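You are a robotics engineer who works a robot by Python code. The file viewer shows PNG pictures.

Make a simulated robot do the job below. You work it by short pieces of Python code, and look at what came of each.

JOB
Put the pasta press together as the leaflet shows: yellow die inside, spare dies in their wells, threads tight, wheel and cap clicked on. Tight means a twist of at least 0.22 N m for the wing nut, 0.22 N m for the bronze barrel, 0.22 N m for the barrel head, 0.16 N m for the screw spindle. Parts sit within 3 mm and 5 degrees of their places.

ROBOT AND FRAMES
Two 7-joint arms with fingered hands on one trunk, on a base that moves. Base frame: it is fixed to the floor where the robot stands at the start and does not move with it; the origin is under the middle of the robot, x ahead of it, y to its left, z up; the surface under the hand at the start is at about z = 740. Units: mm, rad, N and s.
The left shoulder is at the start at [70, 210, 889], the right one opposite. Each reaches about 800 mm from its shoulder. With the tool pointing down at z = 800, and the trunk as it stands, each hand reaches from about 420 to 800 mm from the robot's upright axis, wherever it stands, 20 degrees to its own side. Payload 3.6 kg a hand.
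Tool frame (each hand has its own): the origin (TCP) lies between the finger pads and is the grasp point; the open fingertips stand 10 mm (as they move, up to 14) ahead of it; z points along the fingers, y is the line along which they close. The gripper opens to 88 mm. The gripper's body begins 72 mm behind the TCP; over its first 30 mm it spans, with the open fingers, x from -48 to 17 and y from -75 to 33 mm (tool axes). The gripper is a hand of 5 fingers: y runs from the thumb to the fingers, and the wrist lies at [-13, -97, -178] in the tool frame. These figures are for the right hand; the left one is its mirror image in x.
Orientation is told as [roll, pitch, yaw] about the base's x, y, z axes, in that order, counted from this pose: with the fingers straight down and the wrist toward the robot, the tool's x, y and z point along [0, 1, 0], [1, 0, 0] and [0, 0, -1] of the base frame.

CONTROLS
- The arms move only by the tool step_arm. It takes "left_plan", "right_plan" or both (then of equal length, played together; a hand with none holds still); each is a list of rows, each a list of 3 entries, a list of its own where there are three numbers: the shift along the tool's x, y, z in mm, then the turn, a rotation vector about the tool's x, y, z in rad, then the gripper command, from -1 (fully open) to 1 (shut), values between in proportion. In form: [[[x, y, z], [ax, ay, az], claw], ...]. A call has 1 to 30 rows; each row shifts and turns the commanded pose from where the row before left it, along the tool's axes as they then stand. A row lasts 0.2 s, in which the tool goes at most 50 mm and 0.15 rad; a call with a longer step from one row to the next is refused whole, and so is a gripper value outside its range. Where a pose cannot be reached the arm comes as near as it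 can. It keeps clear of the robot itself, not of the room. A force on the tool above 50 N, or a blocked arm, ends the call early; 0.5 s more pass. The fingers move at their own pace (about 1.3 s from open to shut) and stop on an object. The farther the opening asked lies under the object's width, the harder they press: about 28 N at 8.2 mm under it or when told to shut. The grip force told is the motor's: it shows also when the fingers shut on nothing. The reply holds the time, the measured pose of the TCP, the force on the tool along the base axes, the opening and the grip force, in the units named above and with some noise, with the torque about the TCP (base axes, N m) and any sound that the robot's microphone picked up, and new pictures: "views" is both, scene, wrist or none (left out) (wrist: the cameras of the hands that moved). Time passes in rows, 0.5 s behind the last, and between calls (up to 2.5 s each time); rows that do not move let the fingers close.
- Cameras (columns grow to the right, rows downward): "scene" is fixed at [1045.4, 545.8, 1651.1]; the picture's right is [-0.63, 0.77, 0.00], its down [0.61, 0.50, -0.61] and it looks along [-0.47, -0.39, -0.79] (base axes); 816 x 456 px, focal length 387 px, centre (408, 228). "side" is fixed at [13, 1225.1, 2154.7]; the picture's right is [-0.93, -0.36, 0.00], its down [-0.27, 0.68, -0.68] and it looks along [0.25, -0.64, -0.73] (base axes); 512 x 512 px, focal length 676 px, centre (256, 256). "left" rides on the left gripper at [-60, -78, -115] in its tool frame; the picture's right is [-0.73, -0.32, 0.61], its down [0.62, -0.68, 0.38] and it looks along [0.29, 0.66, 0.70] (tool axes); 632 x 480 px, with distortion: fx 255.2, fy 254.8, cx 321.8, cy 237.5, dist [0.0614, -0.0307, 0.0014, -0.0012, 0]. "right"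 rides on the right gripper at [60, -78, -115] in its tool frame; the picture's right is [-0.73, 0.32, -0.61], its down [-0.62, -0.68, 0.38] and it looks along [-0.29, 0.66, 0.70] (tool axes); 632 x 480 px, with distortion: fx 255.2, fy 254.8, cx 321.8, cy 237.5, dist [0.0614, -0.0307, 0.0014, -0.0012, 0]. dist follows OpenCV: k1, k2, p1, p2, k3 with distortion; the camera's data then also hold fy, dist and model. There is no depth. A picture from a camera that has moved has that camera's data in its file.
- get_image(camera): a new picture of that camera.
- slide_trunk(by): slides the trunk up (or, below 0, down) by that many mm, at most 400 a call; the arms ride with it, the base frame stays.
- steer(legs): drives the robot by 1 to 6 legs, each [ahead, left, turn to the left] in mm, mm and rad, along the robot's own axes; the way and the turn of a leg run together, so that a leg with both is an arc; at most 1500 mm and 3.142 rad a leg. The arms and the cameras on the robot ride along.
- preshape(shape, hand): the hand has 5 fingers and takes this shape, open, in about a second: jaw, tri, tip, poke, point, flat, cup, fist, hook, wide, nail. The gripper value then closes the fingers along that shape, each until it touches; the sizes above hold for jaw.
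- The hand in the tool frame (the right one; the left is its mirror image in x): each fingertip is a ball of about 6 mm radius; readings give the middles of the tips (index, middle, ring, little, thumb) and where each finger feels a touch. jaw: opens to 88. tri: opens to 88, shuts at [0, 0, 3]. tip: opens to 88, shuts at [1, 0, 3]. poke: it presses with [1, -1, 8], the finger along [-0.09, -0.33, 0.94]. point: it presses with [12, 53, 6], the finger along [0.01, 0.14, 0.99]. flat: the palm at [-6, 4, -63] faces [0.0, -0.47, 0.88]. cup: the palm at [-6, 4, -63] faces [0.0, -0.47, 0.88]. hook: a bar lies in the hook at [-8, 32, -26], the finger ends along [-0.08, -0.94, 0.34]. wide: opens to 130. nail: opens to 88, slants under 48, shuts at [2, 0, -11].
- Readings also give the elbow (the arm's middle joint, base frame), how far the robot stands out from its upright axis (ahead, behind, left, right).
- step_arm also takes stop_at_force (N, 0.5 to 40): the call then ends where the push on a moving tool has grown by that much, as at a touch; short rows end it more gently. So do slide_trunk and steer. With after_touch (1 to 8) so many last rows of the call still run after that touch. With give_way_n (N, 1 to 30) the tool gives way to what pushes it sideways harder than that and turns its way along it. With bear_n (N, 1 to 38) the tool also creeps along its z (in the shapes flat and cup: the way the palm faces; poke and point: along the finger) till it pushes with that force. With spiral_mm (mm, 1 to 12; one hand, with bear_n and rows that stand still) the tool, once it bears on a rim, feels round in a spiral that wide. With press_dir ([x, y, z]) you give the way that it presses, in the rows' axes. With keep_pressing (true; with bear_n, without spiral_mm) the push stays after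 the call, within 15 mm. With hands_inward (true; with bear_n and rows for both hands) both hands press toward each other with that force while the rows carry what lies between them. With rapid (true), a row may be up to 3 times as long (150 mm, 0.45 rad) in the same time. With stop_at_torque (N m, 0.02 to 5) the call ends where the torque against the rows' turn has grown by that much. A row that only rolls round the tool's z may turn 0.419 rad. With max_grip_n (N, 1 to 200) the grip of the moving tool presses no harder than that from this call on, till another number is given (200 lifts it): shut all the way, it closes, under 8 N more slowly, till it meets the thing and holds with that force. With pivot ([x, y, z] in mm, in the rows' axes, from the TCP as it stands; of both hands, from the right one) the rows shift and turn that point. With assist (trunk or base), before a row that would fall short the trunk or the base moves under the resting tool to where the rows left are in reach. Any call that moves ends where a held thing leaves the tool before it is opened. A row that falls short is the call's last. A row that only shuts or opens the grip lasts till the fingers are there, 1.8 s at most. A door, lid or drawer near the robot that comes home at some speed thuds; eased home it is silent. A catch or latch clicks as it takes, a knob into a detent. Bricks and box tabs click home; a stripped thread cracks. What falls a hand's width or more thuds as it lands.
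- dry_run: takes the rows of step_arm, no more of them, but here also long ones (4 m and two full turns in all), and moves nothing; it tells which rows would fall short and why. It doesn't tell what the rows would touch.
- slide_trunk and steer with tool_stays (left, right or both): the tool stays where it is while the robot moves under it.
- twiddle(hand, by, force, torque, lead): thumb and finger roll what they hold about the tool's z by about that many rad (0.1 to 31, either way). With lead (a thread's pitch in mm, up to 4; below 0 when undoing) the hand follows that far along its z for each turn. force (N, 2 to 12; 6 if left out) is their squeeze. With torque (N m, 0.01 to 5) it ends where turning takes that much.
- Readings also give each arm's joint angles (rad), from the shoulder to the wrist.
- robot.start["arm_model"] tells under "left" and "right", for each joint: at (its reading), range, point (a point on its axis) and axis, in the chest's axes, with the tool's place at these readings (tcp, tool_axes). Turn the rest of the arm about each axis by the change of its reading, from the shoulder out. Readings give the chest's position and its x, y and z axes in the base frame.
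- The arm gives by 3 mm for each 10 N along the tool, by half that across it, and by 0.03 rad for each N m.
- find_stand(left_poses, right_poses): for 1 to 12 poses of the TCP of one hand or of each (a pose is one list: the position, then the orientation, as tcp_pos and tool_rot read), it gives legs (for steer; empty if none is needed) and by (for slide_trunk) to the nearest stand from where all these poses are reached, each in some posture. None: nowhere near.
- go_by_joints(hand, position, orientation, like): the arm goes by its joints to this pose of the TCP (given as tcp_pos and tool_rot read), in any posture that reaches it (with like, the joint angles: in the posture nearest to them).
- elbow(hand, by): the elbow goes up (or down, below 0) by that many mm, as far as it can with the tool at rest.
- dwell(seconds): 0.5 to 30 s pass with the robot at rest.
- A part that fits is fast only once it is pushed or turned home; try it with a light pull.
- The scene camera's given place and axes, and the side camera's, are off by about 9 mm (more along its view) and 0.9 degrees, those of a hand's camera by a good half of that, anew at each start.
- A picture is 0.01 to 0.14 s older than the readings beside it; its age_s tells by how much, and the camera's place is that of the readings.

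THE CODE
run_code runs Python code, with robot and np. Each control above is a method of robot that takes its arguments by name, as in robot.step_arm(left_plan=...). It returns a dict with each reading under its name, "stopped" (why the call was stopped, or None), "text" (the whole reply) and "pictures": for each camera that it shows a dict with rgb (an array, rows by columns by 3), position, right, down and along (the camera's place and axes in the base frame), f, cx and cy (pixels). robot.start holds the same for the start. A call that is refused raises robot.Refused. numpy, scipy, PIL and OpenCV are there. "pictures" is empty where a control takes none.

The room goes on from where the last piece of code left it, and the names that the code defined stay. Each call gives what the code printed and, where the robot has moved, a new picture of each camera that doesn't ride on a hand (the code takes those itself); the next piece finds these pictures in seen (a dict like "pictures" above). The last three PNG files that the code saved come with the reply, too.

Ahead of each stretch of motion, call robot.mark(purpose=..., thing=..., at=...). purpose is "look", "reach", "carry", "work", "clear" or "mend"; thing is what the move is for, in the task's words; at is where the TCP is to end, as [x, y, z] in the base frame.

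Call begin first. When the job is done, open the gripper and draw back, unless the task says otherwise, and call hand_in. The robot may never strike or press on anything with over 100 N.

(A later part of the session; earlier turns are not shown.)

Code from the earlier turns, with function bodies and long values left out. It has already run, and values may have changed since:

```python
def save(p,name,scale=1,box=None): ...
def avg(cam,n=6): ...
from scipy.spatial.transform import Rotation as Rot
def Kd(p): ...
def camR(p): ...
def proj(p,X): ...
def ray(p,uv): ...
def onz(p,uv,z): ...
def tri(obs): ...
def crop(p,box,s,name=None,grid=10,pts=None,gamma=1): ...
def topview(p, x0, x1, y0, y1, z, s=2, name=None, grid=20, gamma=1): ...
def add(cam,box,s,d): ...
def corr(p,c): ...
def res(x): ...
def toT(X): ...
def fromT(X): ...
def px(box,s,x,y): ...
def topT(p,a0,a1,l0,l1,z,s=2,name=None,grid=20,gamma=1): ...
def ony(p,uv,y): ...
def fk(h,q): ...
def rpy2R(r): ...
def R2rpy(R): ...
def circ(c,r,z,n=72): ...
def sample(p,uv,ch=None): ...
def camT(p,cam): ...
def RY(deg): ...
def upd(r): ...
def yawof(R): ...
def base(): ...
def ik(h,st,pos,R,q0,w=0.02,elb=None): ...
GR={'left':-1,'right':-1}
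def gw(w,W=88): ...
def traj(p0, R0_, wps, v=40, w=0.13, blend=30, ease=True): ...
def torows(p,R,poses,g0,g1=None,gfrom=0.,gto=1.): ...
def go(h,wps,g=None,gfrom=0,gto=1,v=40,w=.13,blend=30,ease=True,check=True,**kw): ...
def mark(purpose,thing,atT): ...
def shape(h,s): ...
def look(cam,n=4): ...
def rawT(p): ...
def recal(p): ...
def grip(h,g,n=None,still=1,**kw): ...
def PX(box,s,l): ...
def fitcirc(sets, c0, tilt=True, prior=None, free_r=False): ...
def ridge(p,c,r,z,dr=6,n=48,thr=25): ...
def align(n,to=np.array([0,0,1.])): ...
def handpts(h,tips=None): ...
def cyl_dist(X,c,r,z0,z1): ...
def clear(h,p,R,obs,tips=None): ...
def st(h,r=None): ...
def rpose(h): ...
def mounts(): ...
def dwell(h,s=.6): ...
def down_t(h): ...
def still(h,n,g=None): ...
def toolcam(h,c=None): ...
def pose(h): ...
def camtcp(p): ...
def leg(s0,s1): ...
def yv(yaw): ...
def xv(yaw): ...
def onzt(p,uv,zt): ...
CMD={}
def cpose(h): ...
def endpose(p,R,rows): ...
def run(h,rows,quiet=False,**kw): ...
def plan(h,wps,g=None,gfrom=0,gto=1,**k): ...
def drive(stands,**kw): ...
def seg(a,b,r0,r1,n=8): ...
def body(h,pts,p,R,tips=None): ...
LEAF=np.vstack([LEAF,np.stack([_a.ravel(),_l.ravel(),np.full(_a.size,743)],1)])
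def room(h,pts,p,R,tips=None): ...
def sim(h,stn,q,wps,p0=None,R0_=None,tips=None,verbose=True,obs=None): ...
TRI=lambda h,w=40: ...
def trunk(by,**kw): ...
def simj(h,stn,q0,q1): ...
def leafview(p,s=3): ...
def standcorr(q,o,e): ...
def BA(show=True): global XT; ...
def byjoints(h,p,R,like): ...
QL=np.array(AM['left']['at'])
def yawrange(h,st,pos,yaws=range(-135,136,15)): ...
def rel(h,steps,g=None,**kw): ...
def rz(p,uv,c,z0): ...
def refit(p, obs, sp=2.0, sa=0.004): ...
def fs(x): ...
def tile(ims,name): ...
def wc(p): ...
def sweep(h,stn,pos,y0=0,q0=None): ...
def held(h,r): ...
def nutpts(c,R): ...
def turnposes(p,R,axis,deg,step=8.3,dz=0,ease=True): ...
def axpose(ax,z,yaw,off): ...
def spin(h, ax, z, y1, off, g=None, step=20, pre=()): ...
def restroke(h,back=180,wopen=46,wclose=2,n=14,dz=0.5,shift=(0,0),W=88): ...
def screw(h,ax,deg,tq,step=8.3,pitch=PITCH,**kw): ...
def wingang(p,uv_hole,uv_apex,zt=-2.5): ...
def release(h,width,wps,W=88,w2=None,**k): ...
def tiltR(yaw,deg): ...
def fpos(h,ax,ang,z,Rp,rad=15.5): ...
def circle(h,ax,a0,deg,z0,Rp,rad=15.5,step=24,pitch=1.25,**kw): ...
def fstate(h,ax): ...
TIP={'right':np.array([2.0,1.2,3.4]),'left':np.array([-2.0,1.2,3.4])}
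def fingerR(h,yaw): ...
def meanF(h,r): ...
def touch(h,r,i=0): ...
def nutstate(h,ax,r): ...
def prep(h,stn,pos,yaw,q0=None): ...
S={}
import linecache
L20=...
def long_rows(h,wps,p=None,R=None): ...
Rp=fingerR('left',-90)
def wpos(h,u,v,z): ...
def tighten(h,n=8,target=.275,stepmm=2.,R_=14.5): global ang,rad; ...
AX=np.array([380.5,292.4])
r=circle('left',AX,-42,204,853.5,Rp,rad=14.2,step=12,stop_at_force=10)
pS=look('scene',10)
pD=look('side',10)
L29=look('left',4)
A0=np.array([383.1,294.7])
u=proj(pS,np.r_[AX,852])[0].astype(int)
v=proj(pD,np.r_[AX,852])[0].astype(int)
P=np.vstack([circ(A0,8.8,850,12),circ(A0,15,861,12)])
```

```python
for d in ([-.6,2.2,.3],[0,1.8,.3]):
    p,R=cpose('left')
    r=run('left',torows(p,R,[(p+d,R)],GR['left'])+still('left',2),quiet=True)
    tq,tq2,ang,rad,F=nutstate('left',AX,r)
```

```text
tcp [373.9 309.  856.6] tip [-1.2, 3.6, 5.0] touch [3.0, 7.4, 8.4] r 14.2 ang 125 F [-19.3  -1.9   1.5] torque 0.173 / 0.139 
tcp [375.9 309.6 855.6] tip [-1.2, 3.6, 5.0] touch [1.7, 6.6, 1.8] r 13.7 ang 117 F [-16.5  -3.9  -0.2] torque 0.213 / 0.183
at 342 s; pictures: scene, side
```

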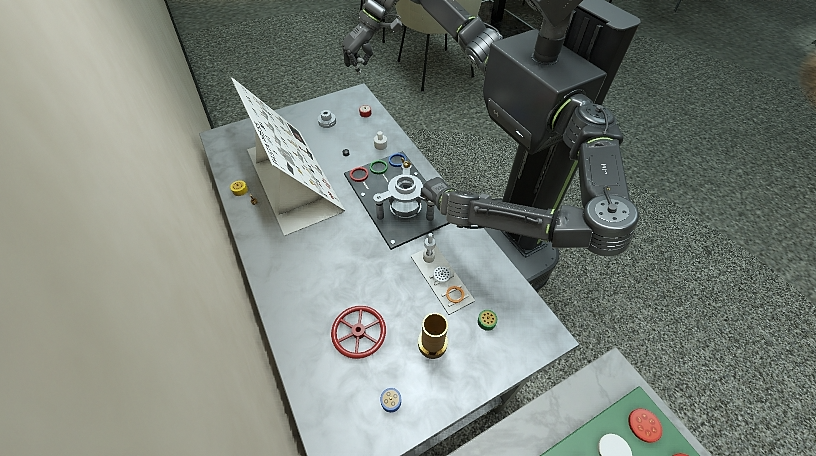

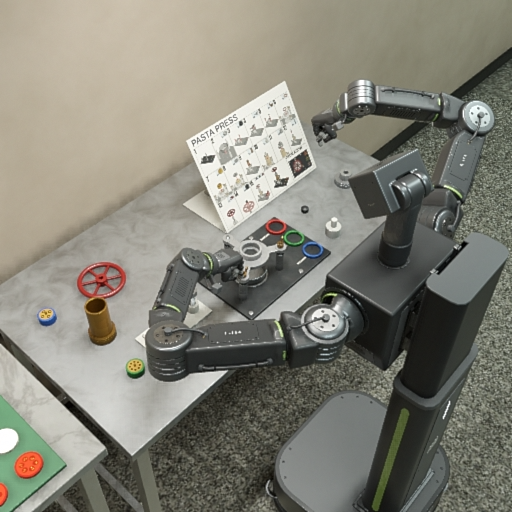

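```python
for k in range(5):
    p,R=cpose('left'); d=1.6*yv(ang-95)
    r=run('left',torows(p,R,[(p+np.r_[d,0],R)],GR['left'])+still('left',2),quiet=True)
    tq,tq2,ang,rad,F=nutstate('left',AX,r)
    if (tq+tq2)/2>.285 or np.linalg.norm(F)>27 or r['stopped'] or rad>17.5: break
```

```text
tcp [376.3 309.7 855.4] tip [-1.2, 3.6, 5.0] touch [2.6, 7.1, 3.0] r 13.6 ang 116 F [-15.6  -4.7   1.3] torque 0.180 / 0.158 
tcp [377.2 311.  855.8] tip [-1.2, 2.9, 3.5] touch [3.0, 6.7, 3.9] r 15.5 ang 108 F [-18.7  -5.6  -0.4] torque 0.207 / 0.208 
tcp [377.5 311.1 855.9] tip [-1.2, 2.9, 3.5] touch [2.6, 7.2, 3.9] r 15.5 ang 107 F [-20.2  -7.1  -0.6] torque 0.210 / 0.219 
tcp [378.1 310.5 854.8] tip [-2.3, 3.6, 3.3] touch [2.1, 7.5, 3.9] r 14.6 ang 110 F [-23.   -7.3  -0.9] torque 0.244 / 0.228 
tcp [378.6 310.  855.5] tip [-2.3, 1.9, 2.9] touch [3.1, 7.1, 4.4] r 15.6 ang 107 F [-27.   -8.7  -1.5] torque 0.261 / 0.246
at 346 s; pictures: scene, side
```

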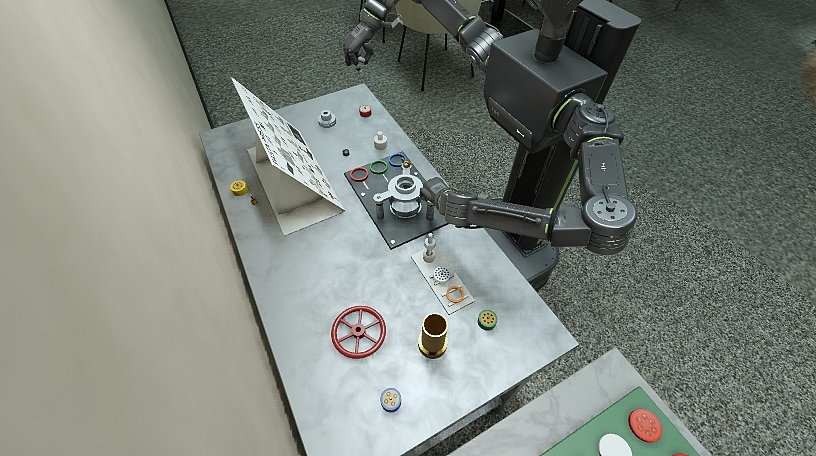

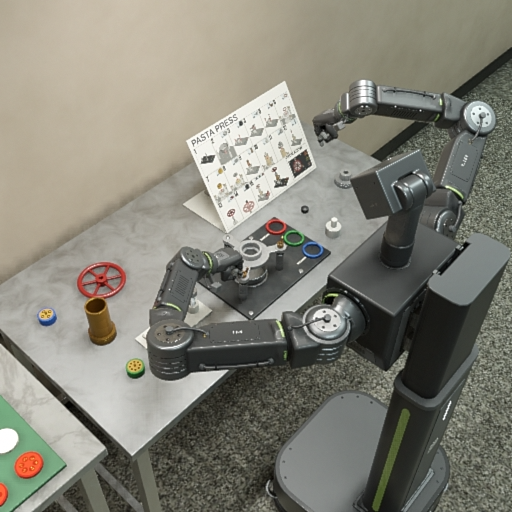

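```python
for d in ([.3,2.2,0],[.8,1.5,0],[1.2,.8,0]):
    p,R=cpose('left')
    r=run('left',torows(p,R,[(p+d,R)],GR['left'])+still('left',2),quiet=True)
    tq,tq2,ang,rad,F=nutstate('left',AX,r)
    if (tq+tq2)/2>.295 or np.linalg.norm(F)>34 or r['stopped'] or rad>17.8: break
print([l for l in r['text'].split('\n') if 'sound' in l or 'heard' in l])
```

```text
tcp [379.1 312.5 855.9] tip [-0.7, 3.4, 3.4] touch [2.7, 9.2, 3.1] r 16.0 ang 99 F [-27.4  -9.7  -1.4] torque 0.313 / 0.272 
tcp [391.5 318.7 856.2] tip [-2.1, -2.1, 1.9] touch None r 29.0 ang 73 F [-8.  -1.8 -0. ] torque 0.232 / 0.000 
[]
at 348 s; pictures: scene, side
```

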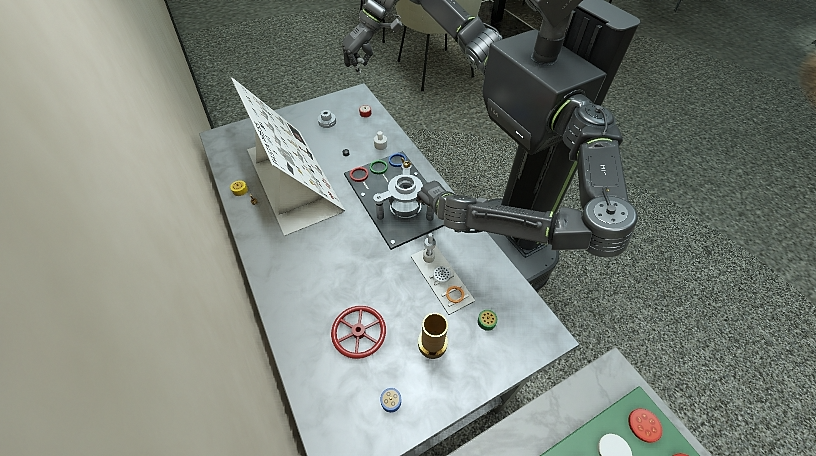

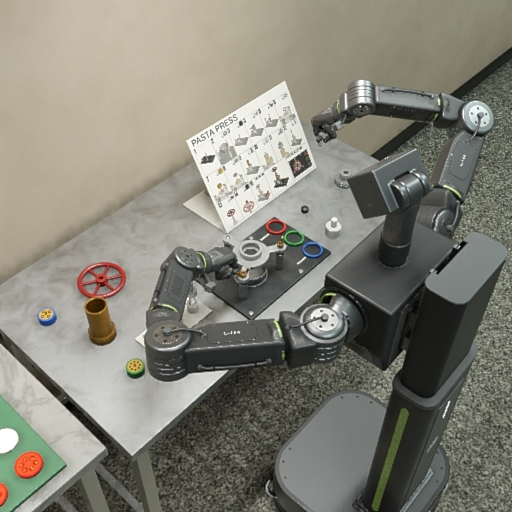

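```python
print(r['text'][-400:])
L30=look('left',6); crop(L30,(290,190,410,310),8,'a.png',10,proj(L30,circ([381.3,290.7],15,838,24)),gamma=.6)
```

```text
.206, -2.152, 2.087, 1.609, -1.36, 0.846]
right_elbow: [17.6, -290.9, 1153.3]
left joints allow a turn about the tool's z of: [1.222, -0.698]
trunk travel left (down, up): [-580.0, 360.0]
robot x, y, heading: [51.4, 218.3, -0.349]
stands out: [515.0, 267.0, 519.0, 562.0]
chest position: [47.6, 217.7, 1043.1]
chest axes: [[0.9392, -0.3434, -0.0016], [0.3434, 0.9392, 0.0004], [0.0014, -0.0009, 1.0]]
at 348 s; pictures: a.png
```

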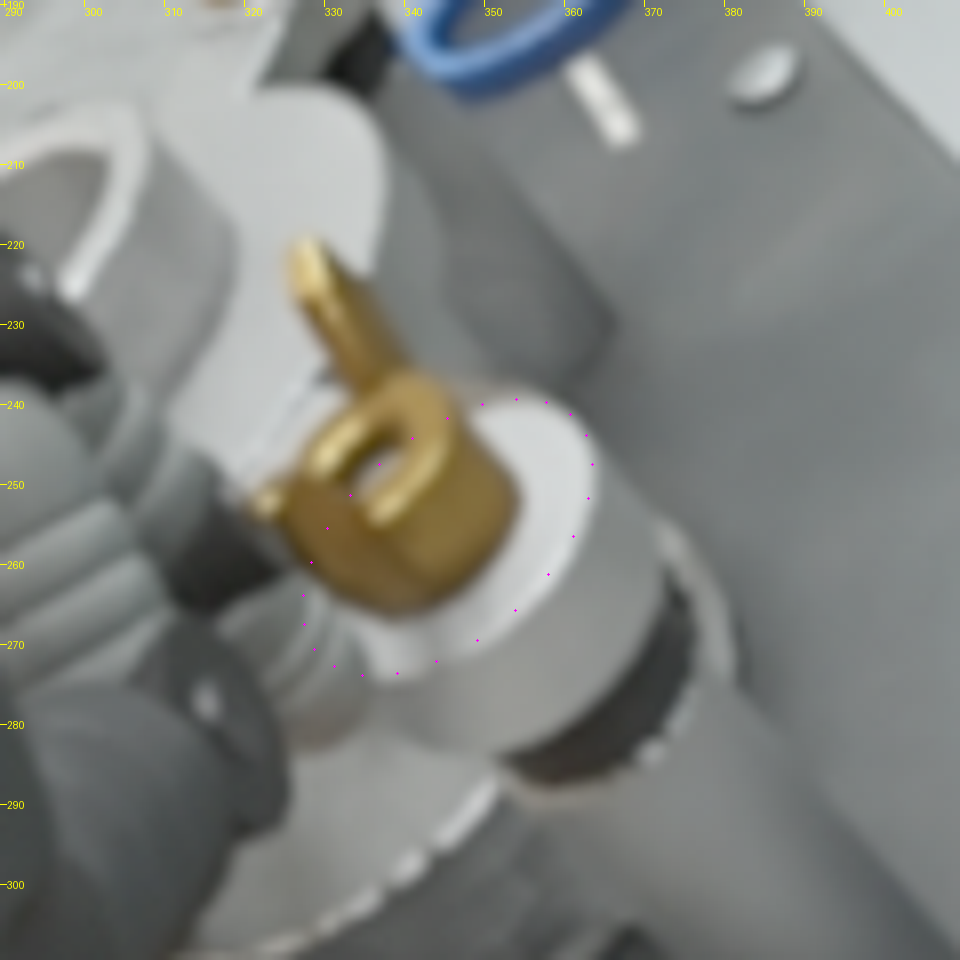

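```python
b=(290,190)
ap=onz(L30,PX(b,8,[(308,262),(268,500)]),860.7); print(ap,ap.mean(0),np.degrees(np.arctan2(*(ap[1]-ap[0])[1::-1])),onz(L30,px(b,8,380,455),850))
print('wn3',onz(L20,np.array([697/2-.25,316/2-.25]),750.3),'die',onz(L20,np.array([610/2-.25,260/2-.25]),764))
im1=crop(L20,(320,130,375,185),12,None,5,gamma=.6); im2=crop(L20,(280,105,345,170),10,None,5,gamma=.8); tile([im1,im2],'a.png')
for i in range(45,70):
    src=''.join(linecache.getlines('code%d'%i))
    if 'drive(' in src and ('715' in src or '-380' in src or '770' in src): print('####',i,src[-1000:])
print(S['right_joint angles'],QL)
```

```text
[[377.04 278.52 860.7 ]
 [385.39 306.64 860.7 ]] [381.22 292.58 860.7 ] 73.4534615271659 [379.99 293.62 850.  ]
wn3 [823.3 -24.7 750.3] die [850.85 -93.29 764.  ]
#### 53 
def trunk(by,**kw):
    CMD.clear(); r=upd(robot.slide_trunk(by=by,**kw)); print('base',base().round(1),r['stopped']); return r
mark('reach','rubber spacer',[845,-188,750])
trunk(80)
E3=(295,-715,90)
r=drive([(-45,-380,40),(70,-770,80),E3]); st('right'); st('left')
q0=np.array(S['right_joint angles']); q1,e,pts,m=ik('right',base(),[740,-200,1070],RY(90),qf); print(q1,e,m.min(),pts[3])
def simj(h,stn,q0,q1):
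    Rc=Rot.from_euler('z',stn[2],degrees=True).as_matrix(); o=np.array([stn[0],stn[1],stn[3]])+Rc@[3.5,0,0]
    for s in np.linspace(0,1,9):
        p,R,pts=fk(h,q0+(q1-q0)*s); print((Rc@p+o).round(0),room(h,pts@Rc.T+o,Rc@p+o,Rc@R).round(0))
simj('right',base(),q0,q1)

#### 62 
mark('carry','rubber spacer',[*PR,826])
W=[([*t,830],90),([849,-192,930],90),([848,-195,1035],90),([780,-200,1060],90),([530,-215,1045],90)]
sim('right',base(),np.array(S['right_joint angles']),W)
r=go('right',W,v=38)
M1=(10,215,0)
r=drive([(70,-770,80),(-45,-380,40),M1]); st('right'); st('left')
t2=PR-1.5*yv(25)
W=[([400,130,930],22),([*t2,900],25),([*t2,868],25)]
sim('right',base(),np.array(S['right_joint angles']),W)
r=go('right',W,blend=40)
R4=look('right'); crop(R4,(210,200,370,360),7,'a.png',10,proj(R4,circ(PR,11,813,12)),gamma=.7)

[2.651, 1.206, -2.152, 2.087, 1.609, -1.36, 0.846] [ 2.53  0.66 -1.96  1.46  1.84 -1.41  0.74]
at 348 s; pictures: a.png
```

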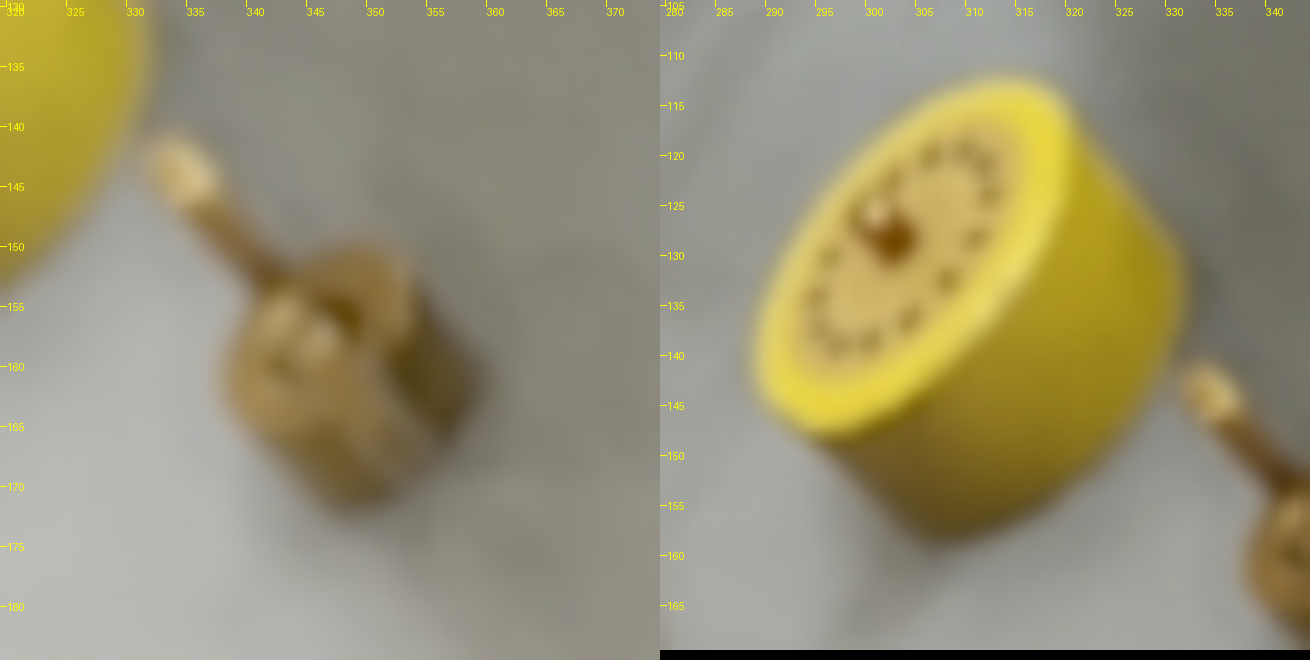

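```python
print(LEAF.min(0),LEAF.max(0),len(LEAF))
rib=LEAF[(abs(LEAF[:,1]+190)<3)]; print([ (z,rib[abs(rib[:,2]-z)<8][:,0].max().round()) for z in (750,800,850,900,950,990)])
c3=np.array([824.5,-23.5]); res_=[]
def family(h,stn,pos,R,q0,n=7):
    # postures along the elbow's circle
    out=[]
    for dq in np.linspace(-.9,.9,n):
        qq=q0.copy(); qq[0]+=dq*.6; qq[2]-=dq*.5; qq[1]+=dq*.4
        q,e,pts,m=ik(h,stn,pos,R,qq,w=.02)
        if e<.5: out.append((q,pts,m.min()))
    return out
for a in (430,480,530,580):
  for l in (-715,-690):
    for ch in (930,970,1010):
      for y in (55,):
        stn=np.array([a,l,90,ch]); q,e,pts,m=ik('right',stn,[*c3,751],RY(y),np.array([1.6,.5,-1.85,1.0,2.0,-.9,.3]))
        print(stn,y,'e %.1f m %.2f'%(e,m.min()),'elb',pts[3].round(0),room('right',pts,np.r_[c3,751.],RY(y),TRI('right')).round(0),q.round(1))
```

```text
[ 593. -278.  743.] [ 783.  146. 1002.] 2577
[(750, np.float64(783.0)), (800, np.float64(760.0)), (850, np.float64(750.0)), (900, np.float64(739.0)), (950, np.float64(728.0)), (990, np.float64(740.0))]
[ 430 -715   90  930] 55 e 0.0 m 0.41 elb [ 816. -396.  982.] [19. 15. 51. 59.] [ 1.8  0.7 -2.2  1.   1.4 -1.   1.1]
[ 430 -715   90  970] 55 e 0.0 m 0.41 elb [ 814. -391. 1003.] [19. 16. 51. 61.] [ 1.8  0.7 -2.2  1.   1.4 -0.9  1.1]
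[ 430 -715   90 1010] 55 e 0.0 m 0.41 elb [ 809. -386. 1022.] [19.  8. 51. 66.] [ 1.7  0.7 -2.2  1.   1.3 -0.8  1.2]
[ 430 -690   90  930] 55 e 0.0 m 0.39 elb [ 841. -391.  982.] [19. 22. 51. 34.] [ 1.9  0.8 -2.1  1.2  1.3 -1.   1.2]
[ 430 -690   90  970] 55 e 0.0 m 0.45 elb [ 840. -387. 1003.] [19. 23. 51. 35.] [ 1.8  0.8 -2.1  1.2  1.2 -1.   1.2]
[ 430 -690   90 1010] 55 e 0.0 m 0.48 elb [ 836. -381. 1023.] [19. 22. 51. 39.] [ 1.7  0.8 -2.1  1.2  1.2 -0.9  1.3]
[ 480 -715   90  930] 55 e 0.0 m 0.40 elb [ 852. -388.  987.] [19. 25. 51. 23.] [ 1.8  0.6 -2.1  1.1  1.3 -1.   1.2]
[ 480 -715   90  970] 55 e 0.0 m 0.43 elb [ 850. -383. 1007.] [19. 25. 51. 25.] [ 1.8  0.6 -2.1  1.1  1.3 -1.   1.3]
[ 480 -715   90 1010] 55 e 0.0 m 0.43 elb [ 846. -378. 1026.] [19. 25. 51. 29.] [ 1.7  0.6 -2.1  1.   1.3 -0.9  1.3]
[ 480 -690   90  930] 55 e 0.0 m 0.33 elb [ 877. -380.  987.] [19. 25. 51. -2.] [ 1.9  0.7 -2.1  1.3  1.2 -1.1  1.3]
[ 480 -690   90  970] 55 e 0.0 m 0.38 elb [ 876. -375. 1006.] [19. 25. 51. -1.] [ 1.8  0.7 -2.1  1.3  1.2 -1.   1.3]
[ 480 -690   90 1010] 55 e 0.0 m 0.44 elb [ 872. -370. 1025.] [19. 25. 51.  3.] [ 1.7  0.7 -2.1  1.2  1.1 -1.   1.4]
[ 530 -715   90  930] 55 e 0.0 m 0.35 elb [ 881. -377.  992.] [19. 25. 51. -6.] [ 1.9  0.6 -2.1  1.1  1.3 -1.1  1.3]
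[ 530 -715   90  970] 55 e 0.0 m 0.39 elb [ 880. -372. 1011.] [19. 25. 51. -5.] [ 1.8  0.6 -2.1  1.1  1.3 -1.   1.4]
[ 530 -715   90 1010] 55 e 0.0 m 0.43 elb [ 876. -368. 1029.] [19. 25. 51. -1.] [ 1.7  0.5 -2.1  1.1  1.2 -1.   1.4]
[ 530 -690   90  930] 55 e 0.0 m 0.28 elb [ 906. -366.  992.] [ 19.  25.  51. -31.] [ 1.9  0.7 -2.1  1.3  1.2 -1.1  1.4]
[ 530 -690   90  970] 55 e 0.0 m 0.33 elb [ 905. -362. 1010.] [ 19.  25.  51. -30.] [ 1.8  0.6 -2.1  1.3  1.2 -1.1  1.4]
[ 530 -690   90 1010] 55 e 0.0 m 0.37 elb [ 902. -357. 1027.] [ 19.  25.  51. -27.] [ 1.7  0.6 -2.1  1.3  1.1 -1.   1.5]
[ 580 -715   90  930] 55 e 0.0 m 0.31 elb [ 905. -366.  997.] [ 19.  25.  51. -30.] [ 1.9  0.5 -2.1  1.1  1.3 -1.1  1.4]
[ 580 -715   90  970] 55 e 0.0 m 0.35 elb [ 904. -361. 1015.] [ 19.  25.  51. -29.] [ 1.8  0.5 -2.1  1.1  1.3 -1.1  1.5]
[ 580 -715   90 1010] 55 e 0.0 m 0.40 elb [ 900. -356. 1031.] [ 19.  25.  51. -25.] [ 1.7  0.4 -2.1  1.1  1.2 -1.   1.5]
[ 580 -690   90  930] 55 e 0.0 m 0.25 elb [ 929. -352.  998.] [ 19.  25.  51. -54.] [ 1.9  0.5 -2.1  1.3  1.2 -1.2  1.5]
[ 580 -690   90  970] 55 e 0.0 m 0.28 elb [ 928. -347. 1015.] [ 19.  25.  51. -53.] [ 1.8  0.5 -2.1  1.3  1.2 -1.1  1.5]
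[ 580 -690   90 1010] 55 e 0.0 m 0.32 elb [ 925. -342. 1031.] [ 19.  25.  51. -50.] [ 1.7  0.5 -2.1  1.3  1.1 -1.1  1.6]
at 348 s; pictures: none, as the robot has not moved
```

```python
def relpose(stn,relp):  # base-relative -> table
    return np.r_[np.array(stn[:2])+Rot.from_euler('z',stn[2],degrees=True).as_matrix()[:2,:2]@relp[:2],relp[2]]
qr=np.array(S['right_joint angles']); b0=base(); E=np.array([450,-715,90,1043.])
for relp,yy in [((585,-395,1065),-15),((620,-395,1065),-15),((560,-395,1065),-10)]:
    P_=relpose(b0,np.array(relp,float)); q=sim('right',b0,qr,[(P_,b0[2]+yy)],tips=TRI('right'),verbose=False)
    PE=relpose(E,np.array(relp,float)); q,e,pts,m=ik('right',E,PE,RY(90+yy),q); print(P_.round(0),PE,pts[3].round(0),room('right',pts,PE,RY(90+yy),TRI('right')).round(0))
    E2=E-[0,0,0,70]; q_,e,pts,m=ik('right',E2,PE-[0,0,70],RY(90+yy),q); print('  lowered',room('right',pts,PE-[0,0,70],RY(90+yy),TRI('right')).round(0))
    sim('right',E2,q,[([842,PE[1]+10,860],72),([828,-45,805],62),([*c3,795],60),([*c3,751],60)],tips=TRI('right'))
```

```text
[ 563. -158. 1065.] [ 845. -130. 1065.] [ 900. -504. 1177.] [105. 203.  32. -25.]
  lowered [ 85. 143.  32. -25.]
ikerr 0.0 margin 0.22 | leaf hand/arm 6 11 | wall hand/arm 32 -37 elbow [ 829. -389. 1018.] q [ 1.81  0.65 -2.27  1.05  1.43 -0.82  1.1 ] end [ 0.3 23.1 22.9 51.1 46.5]
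[ 598. -157. 1065.] [ 845.  -95. 1065.] [ 878. -474. 1180.] [105. 196.  32.  -3.]
  lowered [ 85. 137.  32.  -3.]
ikerr 0.0 margin 0.26 | leaf hand/arm 2 12 | wall hand/arm 32 -16 elbow [ 828. -389. 1019.] q [ 1.82  0.65 -2.28  1.05  1.44 -0.81  1.1 ] end [ 0.3 23.1 22.4 51.1 47.1]
[ 538. -158. 1065.] [ 845. -155. 1065.] [ 916. -525. 1167.] [107. 210.  33. -41.]
  lowered [ 88. 149.  33. -41.]
ikerr 0.0 margin 0.20 | leaf hand/arm 4 11 | wall hand/arm 33 -50 elbow [ 829. -390. 1017.] q [ 1.81  0.65 -2.26  1.05  1.42 -0.82  1.1 ] end [ 0.3 23.1 23.3 51.1 46.1]
at 348 s; pictures: none, as the robot has not moved
```

```python
for ea in (370,390,410):
  E=np.array([ea,-705,90,1043.])
  for hl in (-110,-80):
    PE=np.array([852,hl,1055.]); relp=np.array([PE[1]-E[1],-(PE[0]-E[0]),1055]); yy=-3
    P_=relpose(b0,relp); q=sim('right',b0,qr,[(P_,b0[2]+yy)],tips=TRI('right'),verbose=False)
    q,e,pts,m=ik('right',E,PE,RY(90+yy),q); print(ea,hl,P_.round(0),'e',round(e,1),pts[3].round(0),room('right',pts,PE,RY(90+yy),TRI('right')).round(0))
    E2=E-[0,0,0,90]
    sim('right',E2,q,[([850,PE[1]+5,850],85),([830,-40,803],68),([*c3,795],65),([*c3,751],65)],tips=TRI('right'))
```

```text
370 -110 [ 575. -244. 1055.] e 0.0 [ 828. -488. 1155.] [107. 181.  22.  29.]
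ikerr 0.0 margin 0.28 | leaf hand/arm 15 -4 | wall hand/arm 23 29 elbow [ 777. -401.  998.] q [ 1.84  0.76 -2.28  0.93  1.64 -0.74  0.69] end [ 0.3 25.2  4.7 51.3 93.1]
370 -80 [ 605. -244. 1055.] e 0.0 [ 804. -454. 1156.] [107. 166.  22.  29.]
ikerr 0.0 margin 0.28 | leaf hand/arm 15 -4 | wall hand/arm 23 29 elbow [ 777. -401.  998.] q [ 1.84  0.76 -2.29  0.93  1.64 -0.73  0.69] end [ 0.3 25.2  4.6 51.3 93.1]
390 -110 [ 575. -224. 1055.] e 0.0 [ 848. -490. 1157.] [107. 187.  22.  27.]
ikerr 0.0 margin 0.27 | leaf hand/arm 15 6 | wall hand/arm 23 13 elbow [ 795. -400. 1003.] q [ 1.86  0.76 -2.29  1.    1.58 -0.75  0.79] end [ 0.3 25.2 12.2 51.3 80.2]
390 -80 [ 605. -224. 1055.] e 0.0 [ 826. -459. 1159.] [107. 173.  22.  29.]
ikerr 0.0 margin 0.27 | leaf hand/arm 15 6 | wall hand/arm 23 29 elbow [ 795. -400. 1003.] q [ 1.86  0.76 -2.29  1.    1.59 -0.75  0.79] end [ 0.3 25.2 12.1 51.3 80.3]
410 -110 [ 574. -204. 1055.] e 0.0 [ 867. -491. 1159.] [107. 192.  22.   8.]
ikerr 0.0 margin 0.27 | leaf hand/arm 15 15 | wall hand/arm 23 -6 elbow [ 812. -398. 1006.] q [ 1.87  0.74 -2.29  1.05  1.53 -0.76  0.87] end [ 0.3 25.2 19.7 51.3 63.1]
410 -80 [ 604. -204. 1055.] e 0.0 [ 846. -461. 1162.] [107. 180.  22.  29.]
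ikerr 0.0 margin 0.27 | leaf hand/arm 15 15 | wall hand/arm 23 13 elbow [ 812. -398. 1007.] q [ 1.87  0.74 -2.3   1.05  1.54 -0.76  0.87] end [ 0.3 25.2 19.4 51.3 63.4]
at 348 s; pictures: none, as the robot has not moved
```

```python
for ea,hl,dz in [(425,-50,90),(435,-40,90),(435,-40,120),(445,-35,90)]:
    E=np.array([ea,-708,90,1043.])
    PE=np.array([850,hl,1050.]); relp=np.array([PE[1]-E[1],-(PE[0]-E[0]),1050]); yy=-5
    P_=relpose(b0,relp); q=sim('right',b0,qr,[(P_,b0[2]+yy)],tips=TRI('right'),verbose=True)
    q,e,pts,m=ik('right',E,PE,RY(90+yy),q); print(ea,hl,P_.round(0),'e',round(e,1),pts[3].round(0),room('right',pts,PE,RY(90+yy),TRI('right')).round(0))
    E2=E-[0,0,0,dz]
    sim('right',E2,q,[([850,PE[1]+3,860],85),([832,-30,805],70),([*c3,795],65),([*c3,751],65)],tips=TRI('right'))
```

```text
ikerr 0.0 margin 0.08 | leaf hand/arm 88 264 | wall hand/arm 255 349 elbow [ 254. -179. 1161.] q [ 2.15  0.78 -2.08  0.87  1.86 -1.13  0.12] end [  0.3  87.5 263.6 255.4 348.9]
425 -50 [ 637. -186. 1050.] e 0.0 [ 833. -432. 1161.] [104. 166.  28.  34.]
ikerr 0.0 margin 0.26 | leaf hand/arm 14 18 | wall hand/arm 28 22 elbow [ 821. -397. 1009.] q [ 1.87  0.72 -2.3   1.07  1.52 -0.77  0.91] end [ 0.3 25.2 23.8 51.3 54.2]
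ikerr 0.0 margin 0.08 | leaf hand/arm 79 257 | wall hand/arm 246 339 elbow [ 264. -168. 1160.] q [ 2.12  0.74 -2.07  0.82  1.86 -1.13  0.12] end [  0.3  79.1 257.1 245.7 339.2]
435 -40 [ 646. -176. 1050.] e 0.0 [ 832. -422. 1160.] [104. 162.  28.  34.]
ikerr 0.0 margin 0.26 | leaf hand/arm 14 19 | wall hand/arm 28 21 elbow [ 829. -396. 1011.] q [ 1.88  0.71 -2.3   1.09  1.5  -0.78  0.95] end [ 0.3 25.2 27.5 51.3 46.5]
ikerr 0.0 margin 0.08 | leaf hand/arm 79 257 | wall hand/arm 246 339 elbow [ 264. -168. 1160.] q [ 2.12  0.74 -2.07  0.82  1.86 -1.13  0.12] end [  0.3  79.1 257.1 245.7 339.2]
435 -40 [ 646. -176. 1050.] e 0.0 [ 832. -422. 1160.] [104. 162.  28.  34.]
ikerr 0.0 margin 0.28 | leaf hand/arm 14 20 | wall hand/arm 28 26 elbow [ 830. -400.  993.] q [ 1.93  0.71 -2.29  1.09  1.53 -0.83  0.91] end [ 0.3 25.2 31.3 51.3 45.3]
ikerr 0.0 margin 0.08 | leaf hand/arm 75 254 | wall hand/arm 241 334 elbow [ 269. -162. 1161.] q [ 2.11  0.71 -2.06  0.81  1.86 -1.13  0.13] end [  0.3  75.1 254.  240.9 334.4]
445 -35 [ 651. -165. 1050.] e 0.0 [ 837. -417. 1161.] [104. 163.  28.  34.]
ikerr 0.0 margin 0.26 | leaf hand/arm 14 20 | wall hand/arm 28 16 elbow [ 836. -394. 1012.] q [ 1.88  0.7  -2.3   1.11  1.48 -0.79  0.99] end [ 0.3 25.2 31.2 51.3 39. ]
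at 348 s; pictures: none, as the robot has not moved
```

```python
def go2(L,R_,gl=None,gr=None,check=True,**k):
    kw={x:k.pop(x) for x in list(k) if x not in('v','w','blend')}
    st0={h:cpose(h) for h in('left','right')}
    a=plan('left',L,gl,**k); b=plan('right',R_,gr,**k); n=max(len(a),len(b))
    a+=[[[0,0,0],[0,0,0],a[-1][2]]]*(n-len(a)); b+=[[[0,0,0],[0,0,0],b[-1][2]]]*(n-len(b))
    if check:
        t=robot.dry_run(left_plan=a[:30],right_plan=b[:30])['text']
        if not t.startswith('every row'): raise Exception('dry run: '+t)
    for i in range(0,n,30):
        r=upd(robot.step_arm(left_plan=a[i:i+30],right_plan=b[i:i+30],**kw))
        if r['stopped']: break
    for h,rows in(('left',a),('right',b)):
        GR[h]=rows[-1][2]
        if r['stopped']: CMD.pop(h,None)
        else: CMD[h]=(*endpose(*st0[h],rows),None)
        st(h,r)
    return r
CMD.pop('left',None); p,R=cpose('left')
mark('clear','wing nut',[430,420,1075])
E=np.array([435,-708,90,1043.]); relp=np.array([668,-415,1052.]); P_=relpose(base(),relp); print(P_)
r=go2([(p+[3,8,45],R),([415,390,990],-45),([430,420,1075],-10)],[(P_,base()[2]-5)],blend=40)
mark('reach','wing nut',[*c3,751])
shape('right','tri')
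el=toT(S['right_elbow']); b0=base(); er=Rot.from_euler('z',-b0[2],degrees=True).as_matrix()[:2,:2]@(el[:2]-b0[:2]); print('elbow rel',er,'at E',relpose(E,np.r_[er,el[2]]))
```

```text
[ 646.42 -175.59 1052.  ]
left: p=[ 429.7  419.1 1075.5] yaw=-10.1 tilt=[0.2 0. ] w=0.0 gf=0.0 F=[-1.   0.5 -0.6] T=[0.006, 0.013, 0.02] elb=[ 140.  666. 1213.] q=[2.608, 0.922, -2.108, 2.005, 1.77, -1.18, 0.817]
   >> None ['left zturn: [1.396, -1.222]', 'right zturn: [1.047, -0.349]']
right: p=[ 646.1 -174.8 1050.1] yaw=-3.5 tilt=[-0.1 -0.1] w=0.1 gf=0.1 F=[-0.6  0.3 -0.3] T=[0.0, 0.0, -0.02] elb=[ 262. -166. 1161.] q=[2.112, 0.716, -2.054, 0.791, 1.864, -1.133, 0.108]
   >> None ['left zturn: [1.396, -1.222]', 'right zturn: [1.047, -0.349]']
right: p=[ 646.  -174.6 1050.2] yaw=-3.5 tilt=[-0.1 -0.1] w=79.0 gf=0.1 F=[-0.1  0.2 -0.3] T=[-0.009, -0.004, 0.03] elb=[ 261. -166. 1164.] q=[2.114, 0.716, -2.054, 0.792, 1.862, -1.133, 0.11]
[[3.3, 44.3, 4.4], [-7.5, 43.9, 3.3], [-20.9, -5.6, -47.1], [-31.1, -6.9, -51.6], [0.2, -48.3, 1.5]]
elbow rel [ 282.77 -395.44] at E [ 830.44 -425.23 1164.  ]
at 353 s; pictures: scene, side
```

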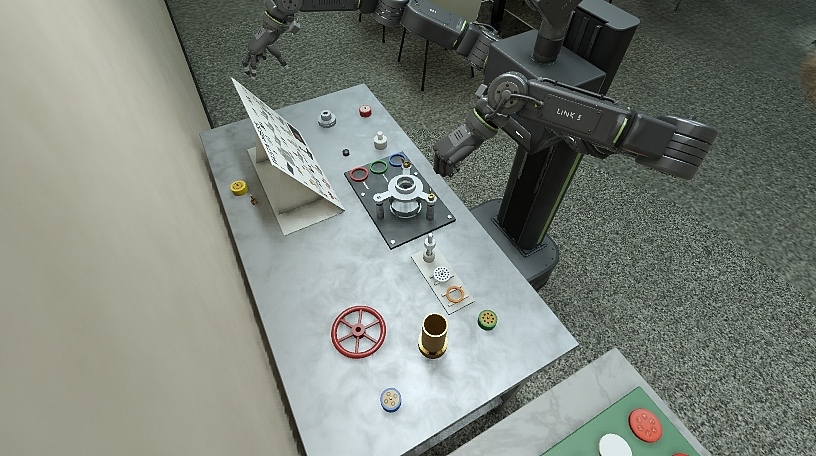

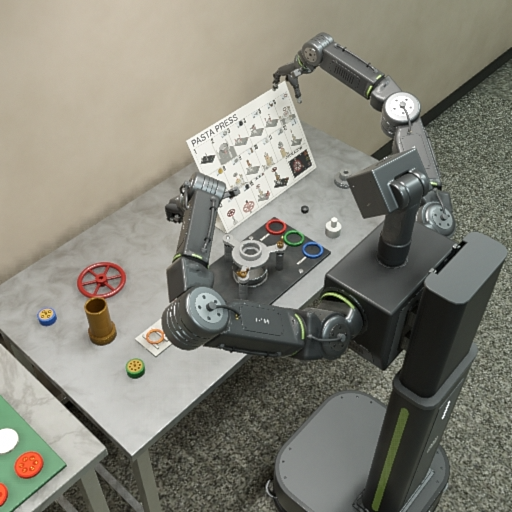

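```python
r=drive([(-45,-380,40),(80,-770,80),(422,-712,90)]); st('right'); st('left')
E=base(); qr=np.array(S['right_joint angles']); p,R=pose('right')
E2=E-[0,0,0,110]
q=sim('right',E,qr,[([850,-42,1045],85)],tips=TRI('right'))
sim('right',E2,q,[([850,-40,860],85),([832,-30,805],70),([*c3,795],65),([*c3,751],65)],tips=TRI('right'))
R20=look('right',4); save(R20,'a.png',2)
```

```text
base [ 414.3 -706.    90.1 1045. ] None []
right: p=[ 827.2  -33.1 1050.2] yaw=84.8 tilt=[ 0.  -0.1] w=80.6 gf=0.0 F=[-0.1 -0.4 -0.5] T=[-0.052, 0.023, 0.02] elb=[ 807. -418. 1160.] q=[2.114, 0.717, -2.054, 0.794, 1.862, -1.133, 0.11]
left: p=[ 227.9 -234.1 1075. ] yaw=78.4 tilt=[-0.1  0.2] w=0.0 gf=0.1 F=[-0.4  0.1 -0.1] T=[-0.026, 0.011, 0.0] elb=[ -25. -519. 1215.] q=[2.608, 0.922, -2.108, 2.005, 1.77, -1.18, 0.817]
ikerr 0.0 margin 0.28 | leaf hand/arm 89 154 | wall hand/arm 28 34 elbow [ 819. -422. 1156.] q [ 2.11  0.77 -2.05  0.8   1.87 -1.12  0.06] end [  0.3 102.  154.8  27.5  33.9]
ikerr 0.0 margin 0.29 | leaf hand/arm 16 17 | wall hand/arm 28 34 elbow [ 816. -401.  996.] q [ 1.9   0.75 -2.28  1.06  1.54 -0.8   0.86] end [ 0.3 25.2 24.6 51.3 58.9]
at 365 s; pictures: scene, side, a.png
```

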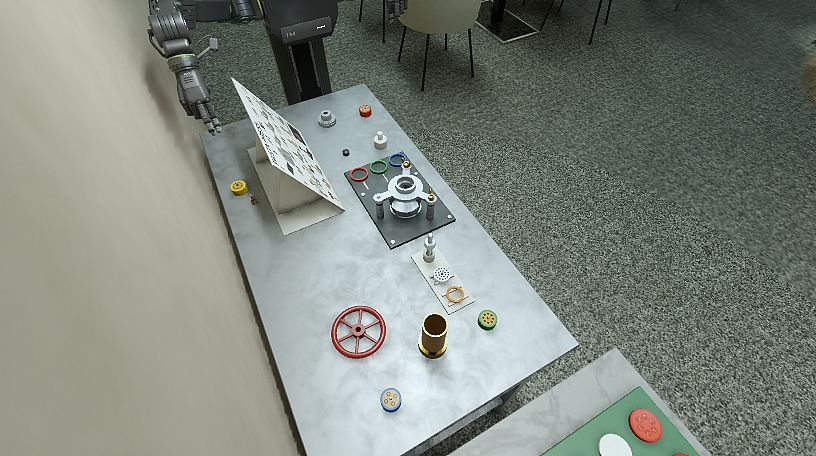

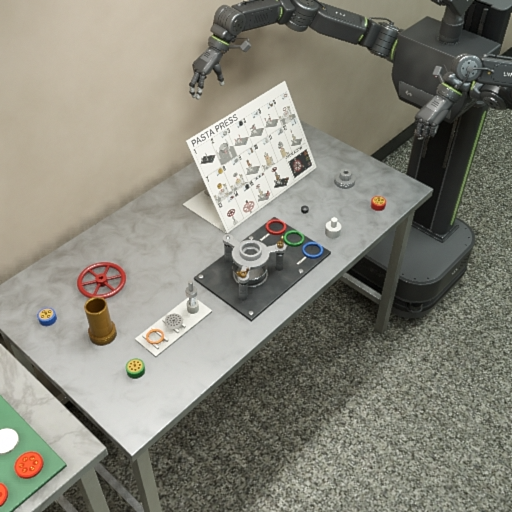

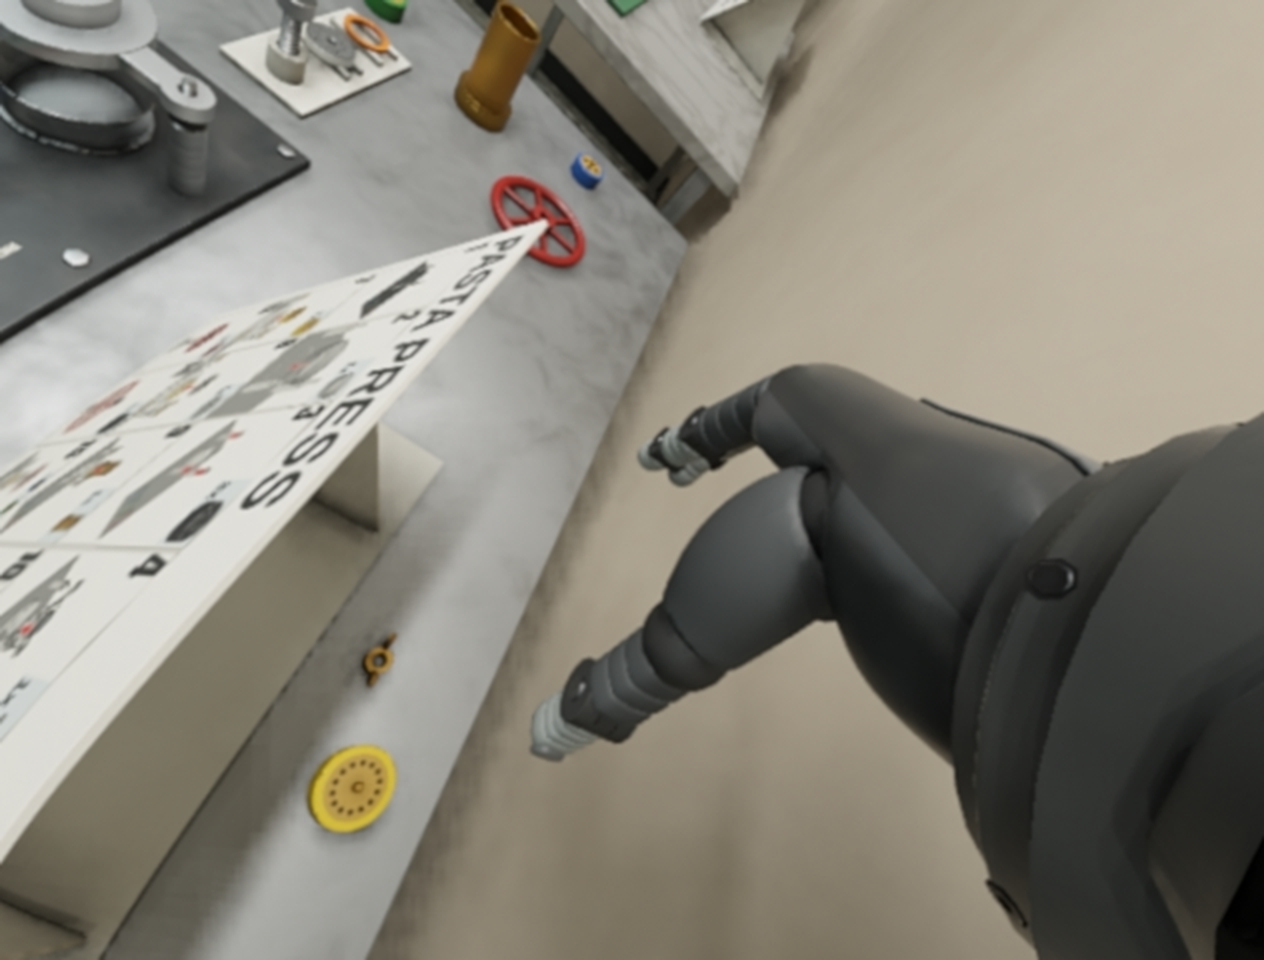

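```python
h2=lambda x,y: np.array([x/2-.25,y/2-.25])
print('UL',onz(R20,h2(548,222),1003),'edge',onz(R20,h2(0,860),1003),'nut',onz(R20,h2(379,660),750.3),'die',onz(R20,h2(355,788),759),'foot',onz(R20,h2(443,463),741),'table edge',onz(R20,h2(690,240),740),onz(R20,h2(365,958),740))
w=onz(R20,np.array([h2(393,634),h2(371,685)]),760); print(np.degrees(np.arctan2(*(w[0]-w[1])[1::-1])))
```

```text
UL [ 742.5   146.89 1003.  ] edge [ 743.85 -134.48 1003.  ] nut [824.87 -22.48 750.3 ] die [852.59 -93.96 759.  ] foot [782.6  144.29 741.  ] table edge [908.18 801.81 740.  ] [ 912.09 -167.52  740.  ]
99.27347298489474
at 365 s; pictures: none, as the robot has not moved
```

```python
r=go('right',[([849,-42,1010],85)],g=gw(55))
r=trunk(-110); st('right')
qr=np.array(S['right_joint angles'])
W=[([849,-40,855],84),([832,-30,808],70),([826,-25,795],66)]
sim('right',base(),qr,W+[([*c3,751],65)],tips=TRI('right'))
r=go('right',W,g=gw(42),v=30,blend=25)
R21=look('right',6); c3=np.array([824.8,-22.8]); crop(R21,(230,240,340,350),9,'a.png',10,proj(R21,circ(c3,9,750.3,24)),gamma=.6)
sim('right',base(),np.array(S['right_joint angles']),[([*c3,751],65)],tips=TRI('right'))
```

```text
right: p=[ 849.   -41.5 1011.8] yaw=84.9 tilt=[ 0.1 -0.1] w=53.9 gf=0.0 F=[ 0.9 -0.5  0.1] T=[0.026, -0.011, 0.0] elb=[ 831. -428. 1144.] q=[2.077, 0.817, -2.054, 0.902, 1.819, -1.061, 0.126]
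   >> None ['right zturn: [1.222, -0.524]']
base [ 414.3 -706.    90.1  934.1] None
right: p=[849.3 -42.3 902.2] yaw=84.9 tilt=[ 0.1 -0. ] w=55.7 gf=0.1 F=[-0.3  0.2 -0.7] T=[-0.017, 0.015, -0.03] elb=[ 829. -431. 1037.] q=[2.08, 0.817, -2.065, 0.906, 1.826, -1.056, 0.127]
ikerr 0.0 margin 0.30 | leaf hand/arm 17 20 | wall hand/arm 31 37 elbow [ 817. -401.  994.] q [ 1.9   0.75 -2.26  1.06  1.53 -0.81  0.86] end [ 0.3 25.2 25.5 51.3 58.3]
right: p=[825.4 -24.4 795.5] yaw=66.2 tilt=[0. 0.] w=40.7 gf=0.1 F=[ 0.5 -0.5  0.8] T=[-0.01, -0.058, -0.02] elb=[ 825. -413. 1003.] q=[1.937, 0.777, -2.149, 1.059, 1.517, -0.922, 0.768]
   >> None ['right zturn: [1.047, -0.873]']
ikerr 0.0 margin 0.39 | leaf hand/arm 16 21 | wall hand/arm 51 53 elbow [ 820. -402.  986.] q [ 1.86  0.77 -2.18  1.06  1.47 -0.85  0.85] end [ 0.4 25.4 28.2 51.  55. ]
at 373 s; pictures: scene, side, a.png
```

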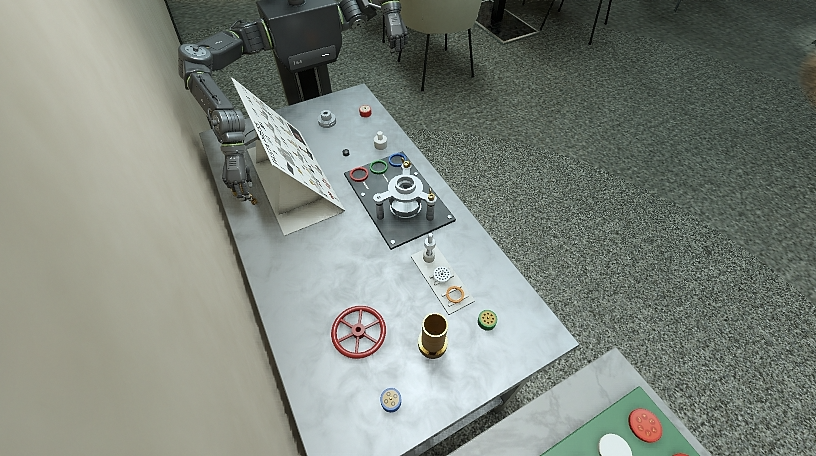

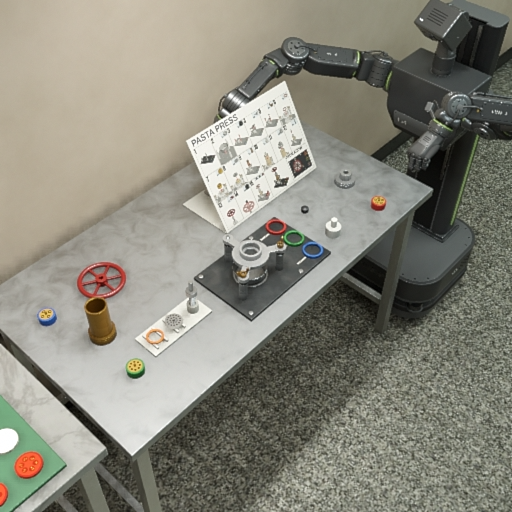

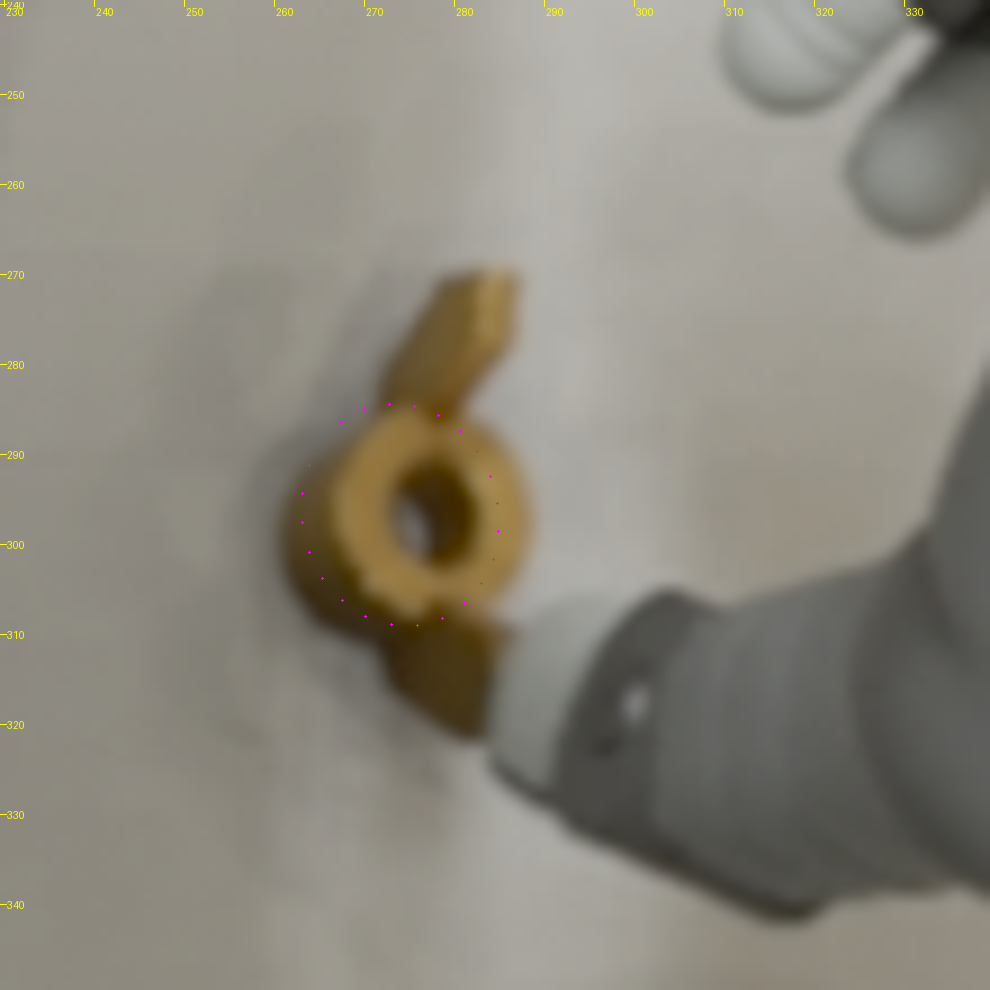

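```python
b=(230,240)
c=onz(R21,px(b,9,433,516),750.8); w1=onz(R21,px(b,9,500,292),761.5); print(c,w1,np.degrees(np.arctan2(*(w1-c)[1::-1])))
y=62; t=c[:2]-.5*yv(y)-1.5*xv(y)
sim('right',base(),np.array(S['right_joint angles']),[([*t,772],y),([*t,750.5],y)],tips=TRI('right'))
r=go('right',[([*t,772],y),([*t,750.6],y)],g=gw(42),v=15,blend=8)
r=grip('right',gw(4),10,still=2)
print(held('right',r))
R22=look('right',6); crop(R22,(260,225,360,325),9,'a.png',10,gamma=.6)
```

```text
[827.27 -22.72 750.8 ] [825.75  -6.76 761.5 ] 95.43964497408422
ikerr 0.0 margin 0.38 | leaf hand/arm 15 20 | wall hand/arm 47 54 elbow [ 819. -401.  987.] q [ 1.86  0.76 -2.19  1.05  1.46 -0.86  0.91] end [ 0.4 27.7 26.9 47.3 56.3]
right: p=[828.2 -22.5 749.5] yaw=62.5 tilt=[-0.1 -0.1] w=42.4 gf=0.0 F=[ 0.1 -0.5  1.4] T=[0.024, 0.02, 0.03] elb=[ 821. -404.  980.] q=[1.829, 0.77, -2.11, 1.047, 1.417, -0.892, 0.894]
   >> None ['right_touch: [-, [-11.4, 25.3, 10.3], -, -, [2.9, -31.2, 10.0]]', 'right zturn: [0.873, -1.047]']
right: p=[828.  -22.5 749.9] yaw=62.5 tilt=[-0.1 -0.1] w=21.8 gf=0.1 F=[ 0.4 -0.6  2.7] T=[-0.087, 0.084, 0.04] elb=[ 821. -404.  980.] q=[1.829, 0.768, -2.11, 1.045, 1.419, -0.894, 0.892]
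   >> None ['right_mean force: [-0.19, -0.26, 1.85]', 'right_touch: [-, -, -, -, [3.4, -22.5, 9.3]]', 'right zturn: [0.873, -1.047]']
   tips [[6.7, 17.4, 2.7], [-7.7, 14.9, 3.4], [-21.7, -6.5, -46.1], [-31.3, -6.3, -52.0], [-0.2, -18.9, 3.3]]
False
at 376 s; pictures: scene, side, a.png
```

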